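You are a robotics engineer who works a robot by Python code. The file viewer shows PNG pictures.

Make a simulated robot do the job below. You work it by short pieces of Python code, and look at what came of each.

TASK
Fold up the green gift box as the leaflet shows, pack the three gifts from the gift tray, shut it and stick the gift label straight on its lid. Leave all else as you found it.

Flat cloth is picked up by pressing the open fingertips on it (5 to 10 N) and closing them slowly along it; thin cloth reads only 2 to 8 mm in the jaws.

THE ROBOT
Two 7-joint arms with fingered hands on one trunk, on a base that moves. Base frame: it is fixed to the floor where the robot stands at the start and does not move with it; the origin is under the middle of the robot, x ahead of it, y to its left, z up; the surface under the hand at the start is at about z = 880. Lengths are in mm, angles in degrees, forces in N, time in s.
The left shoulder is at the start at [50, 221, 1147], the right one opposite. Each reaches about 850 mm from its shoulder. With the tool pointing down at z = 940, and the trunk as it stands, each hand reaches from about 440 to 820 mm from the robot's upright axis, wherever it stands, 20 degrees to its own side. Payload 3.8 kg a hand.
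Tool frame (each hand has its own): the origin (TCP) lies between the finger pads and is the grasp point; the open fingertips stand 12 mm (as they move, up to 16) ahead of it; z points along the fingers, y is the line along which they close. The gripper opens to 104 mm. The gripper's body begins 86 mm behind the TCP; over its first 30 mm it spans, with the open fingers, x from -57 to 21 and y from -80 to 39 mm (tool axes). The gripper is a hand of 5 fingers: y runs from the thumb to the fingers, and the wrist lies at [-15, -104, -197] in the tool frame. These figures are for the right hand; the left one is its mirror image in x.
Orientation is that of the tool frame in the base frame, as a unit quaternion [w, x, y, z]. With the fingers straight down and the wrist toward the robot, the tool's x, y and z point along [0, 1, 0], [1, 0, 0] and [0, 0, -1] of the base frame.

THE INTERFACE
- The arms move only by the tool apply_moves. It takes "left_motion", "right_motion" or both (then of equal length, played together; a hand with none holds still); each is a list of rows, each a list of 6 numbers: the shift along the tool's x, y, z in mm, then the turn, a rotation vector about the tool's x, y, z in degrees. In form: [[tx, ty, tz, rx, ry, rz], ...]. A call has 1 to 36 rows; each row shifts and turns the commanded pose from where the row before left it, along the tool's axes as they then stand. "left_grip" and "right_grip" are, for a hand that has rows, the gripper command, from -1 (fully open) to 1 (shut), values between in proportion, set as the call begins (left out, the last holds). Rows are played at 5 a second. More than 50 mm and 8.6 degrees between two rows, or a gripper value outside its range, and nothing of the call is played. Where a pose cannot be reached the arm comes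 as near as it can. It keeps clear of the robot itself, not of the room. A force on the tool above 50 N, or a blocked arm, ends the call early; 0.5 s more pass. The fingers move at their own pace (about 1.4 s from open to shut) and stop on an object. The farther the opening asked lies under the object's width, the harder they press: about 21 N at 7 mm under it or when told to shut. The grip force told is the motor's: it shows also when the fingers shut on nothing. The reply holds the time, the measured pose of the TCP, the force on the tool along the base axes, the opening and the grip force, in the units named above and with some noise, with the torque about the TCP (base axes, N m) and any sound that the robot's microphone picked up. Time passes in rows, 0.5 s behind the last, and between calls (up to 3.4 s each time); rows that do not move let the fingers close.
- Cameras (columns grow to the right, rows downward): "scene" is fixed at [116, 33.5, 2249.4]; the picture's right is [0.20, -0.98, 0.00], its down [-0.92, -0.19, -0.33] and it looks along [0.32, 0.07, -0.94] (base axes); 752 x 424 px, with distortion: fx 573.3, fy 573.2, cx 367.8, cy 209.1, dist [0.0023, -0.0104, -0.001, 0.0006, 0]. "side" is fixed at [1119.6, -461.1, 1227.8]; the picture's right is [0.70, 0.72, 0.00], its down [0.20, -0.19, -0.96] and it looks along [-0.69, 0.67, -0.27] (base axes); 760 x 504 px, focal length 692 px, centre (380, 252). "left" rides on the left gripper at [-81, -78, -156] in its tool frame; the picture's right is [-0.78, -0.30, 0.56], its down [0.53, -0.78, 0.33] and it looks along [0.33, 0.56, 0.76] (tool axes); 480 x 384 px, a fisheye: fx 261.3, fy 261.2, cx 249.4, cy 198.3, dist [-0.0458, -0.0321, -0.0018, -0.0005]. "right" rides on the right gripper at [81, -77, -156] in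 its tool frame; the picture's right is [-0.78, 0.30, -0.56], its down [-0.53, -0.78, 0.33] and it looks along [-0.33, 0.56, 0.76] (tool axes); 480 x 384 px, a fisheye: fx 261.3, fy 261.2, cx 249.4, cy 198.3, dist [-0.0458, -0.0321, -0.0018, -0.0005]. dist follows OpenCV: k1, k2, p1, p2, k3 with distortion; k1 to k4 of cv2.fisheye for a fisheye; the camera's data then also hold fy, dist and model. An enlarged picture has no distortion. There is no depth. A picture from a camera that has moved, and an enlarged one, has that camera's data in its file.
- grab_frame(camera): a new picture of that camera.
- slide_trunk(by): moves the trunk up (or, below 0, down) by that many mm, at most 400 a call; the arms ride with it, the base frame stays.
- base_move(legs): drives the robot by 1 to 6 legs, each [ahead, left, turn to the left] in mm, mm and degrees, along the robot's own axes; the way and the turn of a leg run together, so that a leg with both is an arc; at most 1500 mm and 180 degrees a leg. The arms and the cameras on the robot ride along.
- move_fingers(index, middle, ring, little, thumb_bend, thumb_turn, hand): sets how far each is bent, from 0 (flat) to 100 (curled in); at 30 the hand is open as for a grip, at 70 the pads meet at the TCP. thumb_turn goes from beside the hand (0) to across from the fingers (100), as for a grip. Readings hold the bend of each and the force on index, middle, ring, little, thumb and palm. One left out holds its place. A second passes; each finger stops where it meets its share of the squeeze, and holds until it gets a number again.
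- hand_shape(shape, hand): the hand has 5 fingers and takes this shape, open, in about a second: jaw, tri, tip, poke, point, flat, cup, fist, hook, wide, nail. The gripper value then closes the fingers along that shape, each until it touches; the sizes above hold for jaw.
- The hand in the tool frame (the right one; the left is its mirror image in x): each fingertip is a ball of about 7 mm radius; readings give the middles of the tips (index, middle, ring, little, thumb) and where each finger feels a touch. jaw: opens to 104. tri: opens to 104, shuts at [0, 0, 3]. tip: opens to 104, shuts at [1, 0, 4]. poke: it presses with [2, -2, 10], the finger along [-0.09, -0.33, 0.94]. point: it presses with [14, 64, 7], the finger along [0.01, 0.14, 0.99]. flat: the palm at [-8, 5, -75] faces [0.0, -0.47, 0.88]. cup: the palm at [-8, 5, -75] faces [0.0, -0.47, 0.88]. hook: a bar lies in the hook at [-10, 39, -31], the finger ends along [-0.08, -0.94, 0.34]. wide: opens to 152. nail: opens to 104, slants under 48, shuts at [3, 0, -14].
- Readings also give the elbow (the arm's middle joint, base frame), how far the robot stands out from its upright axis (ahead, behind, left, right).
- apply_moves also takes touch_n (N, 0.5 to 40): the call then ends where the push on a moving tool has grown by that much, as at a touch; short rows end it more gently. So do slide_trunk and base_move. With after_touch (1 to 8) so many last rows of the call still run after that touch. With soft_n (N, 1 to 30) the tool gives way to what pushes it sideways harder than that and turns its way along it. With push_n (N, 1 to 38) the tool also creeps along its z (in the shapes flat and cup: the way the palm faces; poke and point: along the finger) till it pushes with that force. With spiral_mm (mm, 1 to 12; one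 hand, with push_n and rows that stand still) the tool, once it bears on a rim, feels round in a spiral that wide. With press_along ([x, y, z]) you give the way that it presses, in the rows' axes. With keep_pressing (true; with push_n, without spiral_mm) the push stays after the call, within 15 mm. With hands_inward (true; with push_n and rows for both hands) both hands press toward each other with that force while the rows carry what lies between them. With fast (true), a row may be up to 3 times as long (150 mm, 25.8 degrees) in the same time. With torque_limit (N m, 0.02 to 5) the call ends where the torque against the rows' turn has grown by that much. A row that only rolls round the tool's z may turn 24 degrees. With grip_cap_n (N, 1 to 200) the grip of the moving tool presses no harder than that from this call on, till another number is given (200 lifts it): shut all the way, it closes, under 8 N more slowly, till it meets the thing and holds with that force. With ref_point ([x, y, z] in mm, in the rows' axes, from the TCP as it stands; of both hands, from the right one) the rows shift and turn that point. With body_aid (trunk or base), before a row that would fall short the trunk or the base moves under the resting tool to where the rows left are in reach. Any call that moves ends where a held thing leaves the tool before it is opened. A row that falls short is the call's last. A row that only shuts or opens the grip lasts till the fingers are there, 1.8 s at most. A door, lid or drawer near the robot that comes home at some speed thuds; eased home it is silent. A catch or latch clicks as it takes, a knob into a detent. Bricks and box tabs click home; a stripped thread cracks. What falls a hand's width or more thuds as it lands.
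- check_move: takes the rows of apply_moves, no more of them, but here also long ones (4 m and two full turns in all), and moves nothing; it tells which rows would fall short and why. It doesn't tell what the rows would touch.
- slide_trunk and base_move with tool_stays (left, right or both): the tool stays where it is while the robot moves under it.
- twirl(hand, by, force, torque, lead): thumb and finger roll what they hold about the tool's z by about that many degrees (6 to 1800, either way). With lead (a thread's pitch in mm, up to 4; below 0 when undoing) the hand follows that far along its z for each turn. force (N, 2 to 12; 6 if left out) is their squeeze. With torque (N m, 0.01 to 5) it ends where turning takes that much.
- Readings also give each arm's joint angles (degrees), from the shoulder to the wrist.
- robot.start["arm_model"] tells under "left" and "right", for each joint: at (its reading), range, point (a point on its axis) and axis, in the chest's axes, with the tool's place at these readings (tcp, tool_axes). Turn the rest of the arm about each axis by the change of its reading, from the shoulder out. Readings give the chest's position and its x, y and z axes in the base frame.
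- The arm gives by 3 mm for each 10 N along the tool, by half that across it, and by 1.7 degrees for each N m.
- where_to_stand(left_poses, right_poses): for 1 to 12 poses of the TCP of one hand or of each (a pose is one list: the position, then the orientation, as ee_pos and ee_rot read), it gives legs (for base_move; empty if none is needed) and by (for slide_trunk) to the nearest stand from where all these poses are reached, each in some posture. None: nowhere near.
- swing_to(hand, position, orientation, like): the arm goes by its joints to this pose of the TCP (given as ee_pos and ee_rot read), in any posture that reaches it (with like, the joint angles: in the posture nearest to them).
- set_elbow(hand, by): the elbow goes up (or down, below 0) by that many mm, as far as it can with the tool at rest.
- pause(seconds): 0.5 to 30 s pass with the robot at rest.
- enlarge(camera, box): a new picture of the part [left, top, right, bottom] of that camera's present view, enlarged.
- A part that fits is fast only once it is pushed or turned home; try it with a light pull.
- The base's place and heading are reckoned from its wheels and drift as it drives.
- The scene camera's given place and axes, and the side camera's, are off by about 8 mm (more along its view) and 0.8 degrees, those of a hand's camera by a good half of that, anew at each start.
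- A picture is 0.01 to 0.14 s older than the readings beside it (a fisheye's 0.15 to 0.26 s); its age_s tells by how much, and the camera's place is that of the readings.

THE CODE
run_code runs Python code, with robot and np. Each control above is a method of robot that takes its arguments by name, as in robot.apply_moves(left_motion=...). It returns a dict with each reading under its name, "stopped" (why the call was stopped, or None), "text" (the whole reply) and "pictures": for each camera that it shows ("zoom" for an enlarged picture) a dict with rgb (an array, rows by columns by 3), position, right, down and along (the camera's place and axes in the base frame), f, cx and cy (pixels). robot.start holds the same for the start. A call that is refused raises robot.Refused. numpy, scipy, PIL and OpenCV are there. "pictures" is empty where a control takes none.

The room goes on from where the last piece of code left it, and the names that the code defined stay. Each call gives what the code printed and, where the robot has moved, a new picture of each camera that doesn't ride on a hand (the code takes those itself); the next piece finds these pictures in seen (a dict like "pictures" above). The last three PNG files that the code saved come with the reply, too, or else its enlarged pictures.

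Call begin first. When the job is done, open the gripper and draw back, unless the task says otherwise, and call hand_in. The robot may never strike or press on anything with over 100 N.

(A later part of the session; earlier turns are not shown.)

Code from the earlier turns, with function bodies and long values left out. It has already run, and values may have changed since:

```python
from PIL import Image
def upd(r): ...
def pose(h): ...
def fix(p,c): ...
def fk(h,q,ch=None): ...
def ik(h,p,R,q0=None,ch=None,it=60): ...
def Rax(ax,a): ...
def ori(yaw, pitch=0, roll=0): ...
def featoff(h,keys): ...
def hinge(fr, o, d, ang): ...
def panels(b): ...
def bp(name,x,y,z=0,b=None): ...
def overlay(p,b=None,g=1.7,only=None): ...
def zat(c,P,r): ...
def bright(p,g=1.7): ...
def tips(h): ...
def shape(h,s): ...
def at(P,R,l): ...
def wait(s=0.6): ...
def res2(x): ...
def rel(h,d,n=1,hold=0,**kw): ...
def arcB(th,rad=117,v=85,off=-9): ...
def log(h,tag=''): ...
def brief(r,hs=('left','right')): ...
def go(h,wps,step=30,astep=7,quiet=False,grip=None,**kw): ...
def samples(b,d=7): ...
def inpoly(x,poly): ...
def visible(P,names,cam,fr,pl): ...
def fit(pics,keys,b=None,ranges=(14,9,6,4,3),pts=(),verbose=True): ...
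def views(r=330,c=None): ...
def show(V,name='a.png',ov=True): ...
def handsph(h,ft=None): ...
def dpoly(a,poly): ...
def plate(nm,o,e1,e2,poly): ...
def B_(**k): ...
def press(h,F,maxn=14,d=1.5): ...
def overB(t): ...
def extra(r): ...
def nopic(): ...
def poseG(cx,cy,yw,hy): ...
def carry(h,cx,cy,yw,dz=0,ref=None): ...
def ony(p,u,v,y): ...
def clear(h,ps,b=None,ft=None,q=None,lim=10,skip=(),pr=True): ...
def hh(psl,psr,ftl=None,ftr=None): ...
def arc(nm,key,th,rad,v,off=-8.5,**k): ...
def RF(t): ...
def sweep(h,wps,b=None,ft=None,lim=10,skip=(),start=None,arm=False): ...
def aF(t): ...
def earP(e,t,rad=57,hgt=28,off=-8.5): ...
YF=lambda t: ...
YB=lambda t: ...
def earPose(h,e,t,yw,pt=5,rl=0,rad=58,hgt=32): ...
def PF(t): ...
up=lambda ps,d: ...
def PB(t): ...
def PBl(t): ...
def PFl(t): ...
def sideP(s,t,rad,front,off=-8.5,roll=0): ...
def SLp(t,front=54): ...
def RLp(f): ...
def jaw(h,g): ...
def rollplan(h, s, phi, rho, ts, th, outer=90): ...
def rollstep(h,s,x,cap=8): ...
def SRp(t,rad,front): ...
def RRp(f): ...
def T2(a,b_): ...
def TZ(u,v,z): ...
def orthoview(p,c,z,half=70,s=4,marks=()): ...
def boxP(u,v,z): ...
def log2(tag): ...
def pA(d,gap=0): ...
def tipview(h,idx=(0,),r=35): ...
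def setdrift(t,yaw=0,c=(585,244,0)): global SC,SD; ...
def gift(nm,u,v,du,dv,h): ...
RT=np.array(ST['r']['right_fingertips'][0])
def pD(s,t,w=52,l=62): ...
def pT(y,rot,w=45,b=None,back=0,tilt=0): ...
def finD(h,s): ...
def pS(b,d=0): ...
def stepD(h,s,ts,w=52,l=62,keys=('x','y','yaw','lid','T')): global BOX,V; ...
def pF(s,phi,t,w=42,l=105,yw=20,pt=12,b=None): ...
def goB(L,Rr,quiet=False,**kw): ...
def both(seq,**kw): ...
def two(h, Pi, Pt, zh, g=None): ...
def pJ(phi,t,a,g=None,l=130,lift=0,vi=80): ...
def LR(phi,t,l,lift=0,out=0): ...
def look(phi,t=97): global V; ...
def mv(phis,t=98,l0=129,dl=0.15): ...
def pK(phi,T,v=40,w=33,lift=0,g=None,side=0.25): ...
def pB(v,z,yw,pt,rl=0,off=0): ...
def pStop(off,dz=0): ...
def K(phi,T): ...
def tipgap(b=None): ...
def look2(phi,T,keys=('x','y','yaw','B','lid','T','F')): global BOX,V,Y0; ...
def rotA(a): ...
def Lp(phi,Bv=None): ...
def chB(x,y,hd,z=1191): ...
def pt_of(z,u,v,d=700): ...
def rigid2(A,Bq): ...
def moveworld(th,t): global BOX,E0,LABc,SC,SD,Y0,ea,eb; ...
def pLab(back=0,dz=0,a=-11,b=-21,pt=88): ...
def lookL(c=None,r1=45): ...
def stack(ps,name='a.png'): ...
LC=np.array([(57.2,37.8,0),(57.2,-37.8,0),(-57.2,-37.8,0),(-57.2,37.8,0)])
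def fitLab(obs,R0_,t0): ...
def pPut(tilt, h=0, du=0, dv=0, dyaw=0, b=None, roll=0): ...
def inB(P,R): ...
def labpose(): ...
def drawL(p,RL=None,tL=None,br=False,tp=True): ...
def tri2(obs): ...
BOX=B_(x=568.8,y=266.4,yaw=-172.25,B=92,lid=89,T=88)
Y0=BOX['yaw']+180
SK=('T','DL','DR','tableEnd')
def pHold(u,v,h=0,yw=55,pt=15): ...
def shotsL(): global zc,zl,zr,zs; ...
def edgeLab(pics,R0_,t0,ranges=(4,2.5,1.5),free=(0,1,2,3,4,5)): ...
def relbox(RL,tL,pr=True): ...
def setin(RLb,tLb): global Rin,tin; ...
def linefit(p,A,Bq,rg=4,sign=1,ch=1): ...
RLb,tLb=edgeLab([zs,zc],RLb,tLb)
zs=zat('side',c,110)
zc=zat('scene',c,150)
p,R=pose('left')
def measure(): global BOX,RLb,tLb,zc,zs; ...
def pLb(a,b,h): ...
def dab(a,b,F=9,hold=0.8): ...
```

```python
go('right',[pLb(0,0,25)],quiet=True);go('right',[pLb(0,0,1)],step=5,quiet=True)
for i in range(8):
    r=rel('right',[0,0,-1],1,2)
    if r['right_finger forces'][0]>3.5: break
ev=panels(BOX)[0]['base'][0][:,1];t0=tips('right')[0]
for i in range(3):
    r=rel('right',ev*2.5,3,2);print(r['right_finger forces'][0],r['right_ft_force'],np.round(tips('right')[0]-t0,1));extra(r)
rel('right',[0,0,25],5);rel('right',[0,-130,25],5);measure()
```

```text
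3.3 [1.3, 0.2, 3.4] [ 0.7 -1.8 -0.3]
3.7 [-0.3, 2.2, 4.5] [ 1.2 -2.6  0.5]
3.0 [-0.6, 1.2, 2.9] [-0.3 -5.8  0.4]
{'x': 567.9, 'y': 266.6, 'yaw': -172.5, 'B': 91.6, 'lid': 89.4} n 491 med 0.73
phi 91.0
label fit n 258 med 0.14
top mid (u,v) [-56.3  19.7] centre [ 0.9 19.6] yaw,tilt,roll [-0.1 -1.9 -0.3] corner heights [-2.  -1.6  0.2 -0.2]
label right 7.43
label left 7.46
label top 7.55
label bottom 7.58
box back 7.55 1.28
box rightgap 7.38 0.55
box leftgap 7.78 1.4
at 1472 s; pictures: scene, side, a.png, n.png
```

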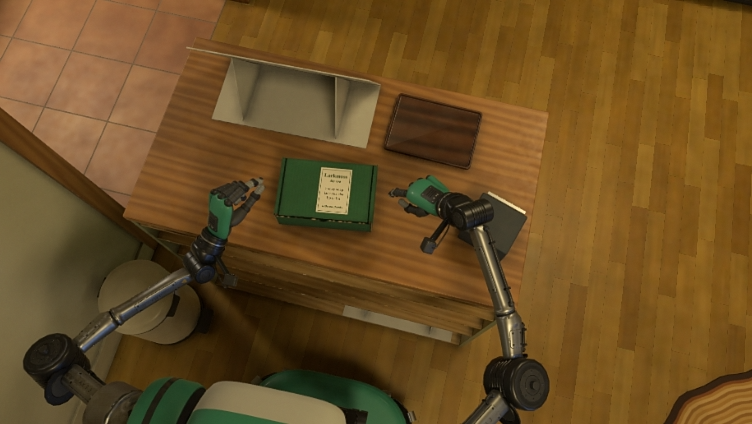

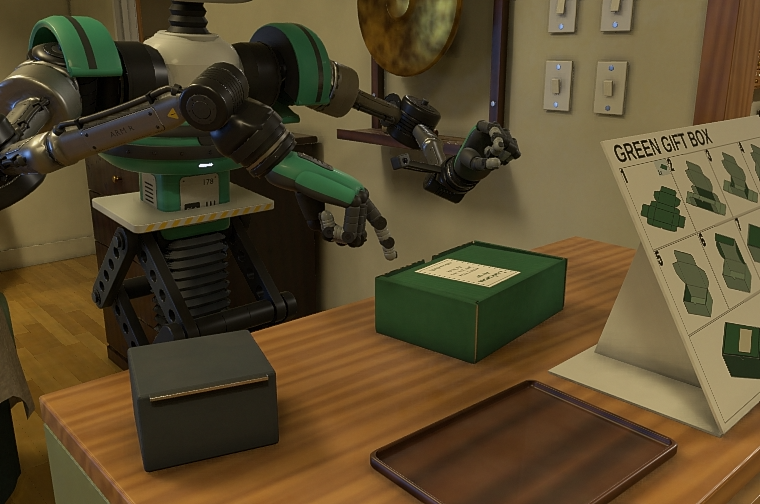

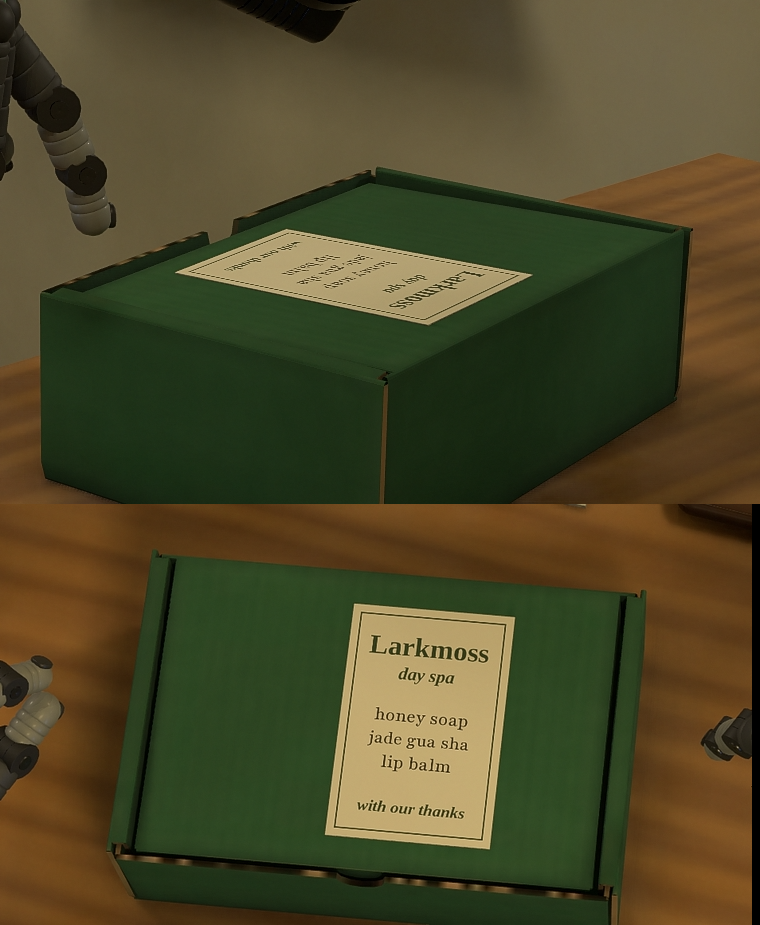

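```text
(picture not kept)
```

```python
go('right',[(np.array([480,-60,1110.]),ori(10,15))])
w=[(np.array([490,440,1120.]),ori(-25,30))];sweep('left',w,arm=True,lim=40,skip=SK);go('left',w)
shape('left','jaw');shape('right','jaw')
r=upd(robot.apply_moves(left_motion=[[0]*6]*5,right_motion=[[0]*6]*5,left_grip=-1,right_grip=-1,grip_cap_n=200));brief(r)
r=upd(robot.base_move(legs=[[-100,0,0]]));print(r['robot x, y, heading'],r['stopped']);extra(r)
r=wait(15);extra(r)
measure()
a=robot.start['pictures']['scene']['rgb'];b=robot.grab_frame(camera='scene')['pictures']['scene']['rgb']
Image.fromarray(np.vstack([a,b,(a/2+b/2).astype(np.uint8)])).save('b.png');nopic()
```

```text
right pos [ 479.9  -59.  1111.7] F [0.2, -0.3, 0.3] open 0.1 ff [0.0, 0.0, 0.1, 0.0, 0.0, 0.0] J [ 69  72 -44 121  62 -69  38]
  sweep left {}
left pos [ 487.9  440.2 1121.6] F [-0.6, 0.0, 0.0] open 11.1 ff [0.0, 0.1, 0.0, 0.0, 0.0, 0.0] J [ 79  83 -63 118  78 -35  17]
left pos [ 489.2  439.5 1122.3] F [-0.4, 0.0, 0.2] open 96.2 ff [0.1, 0.1, 0.0, 0.1, 0.0, 0.0] J [ 79  83 -62 118  77 -35  17]
right pos [ 479.9  -58.8 1111.6] F [-0.3, 1.0, 0.0] open 96.7 ff [0.1, 0.1, 0.0, 0.0, 0.0, 0.1] J [ 69  71 -44 121  62 -69  38]
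[-152.6, 181.1, 1.1] None
{'x': 567.9, 'y': 266.6, 'yaw': -172.5, 'B': 91.6, 'lid': 89.4} n 490 med 0.74
phi 91.0
label fit n 258 med 0.14
top mid (u,v) [-56.3  19.6] centre [ 0.9 19.5] yaw,tilt,roll [-0.1 -1.9 -0.3] corner heights [-2.  -1.6  0.2 -0.2]
label right 7.42
label left 7.46
label top 7.56
label bottom 7.58
box back 7.57 1.29
box rightgap 7.35 0.55
box leftgap 7.76 1.38
at 1501 s; pictures: scene, side, a.png, b.png, n.png
```

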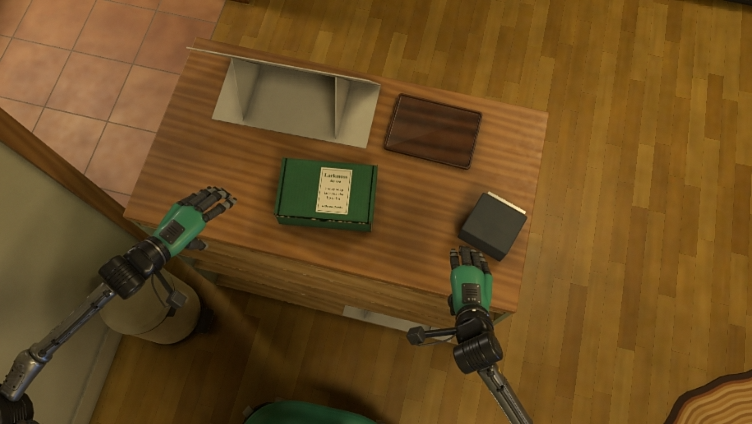

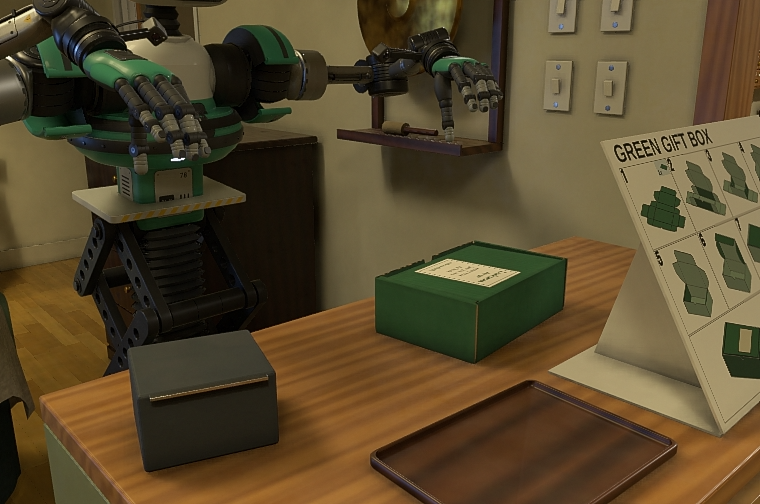

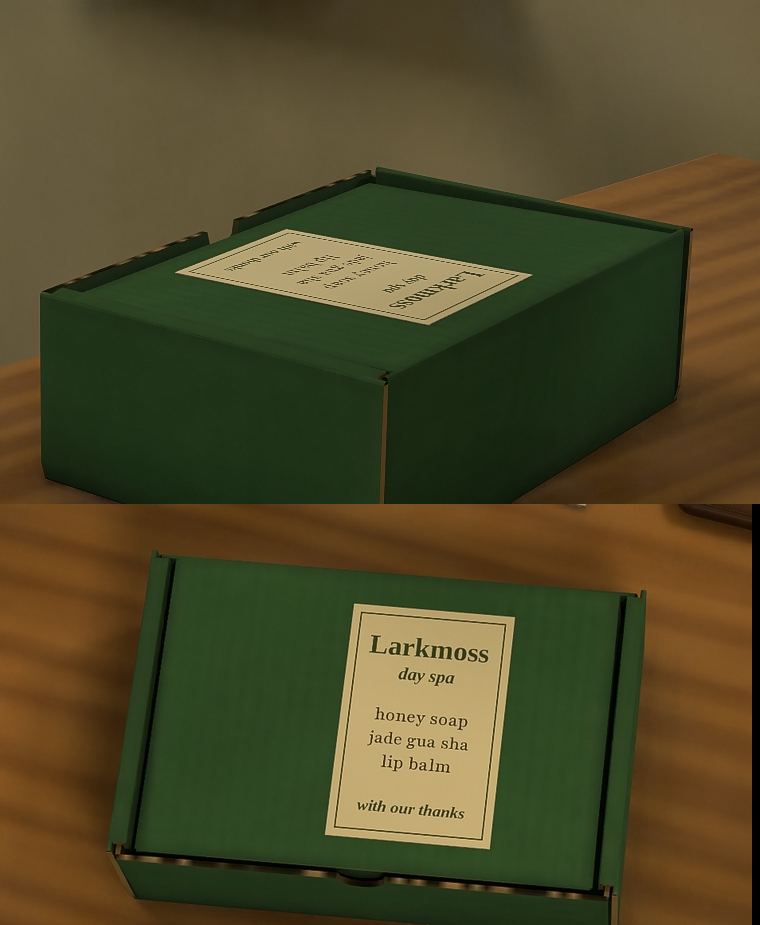

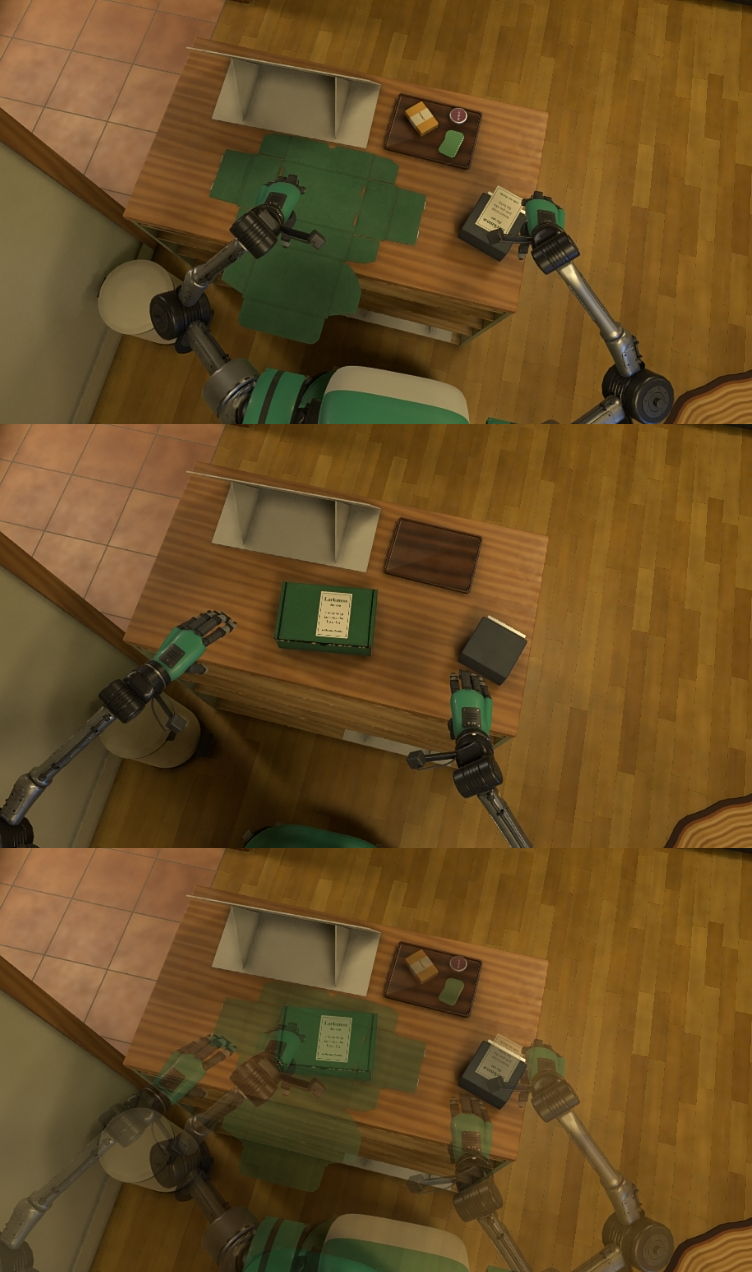

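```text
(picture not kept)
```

Request:
hand_in()

```text
Handed in.
```

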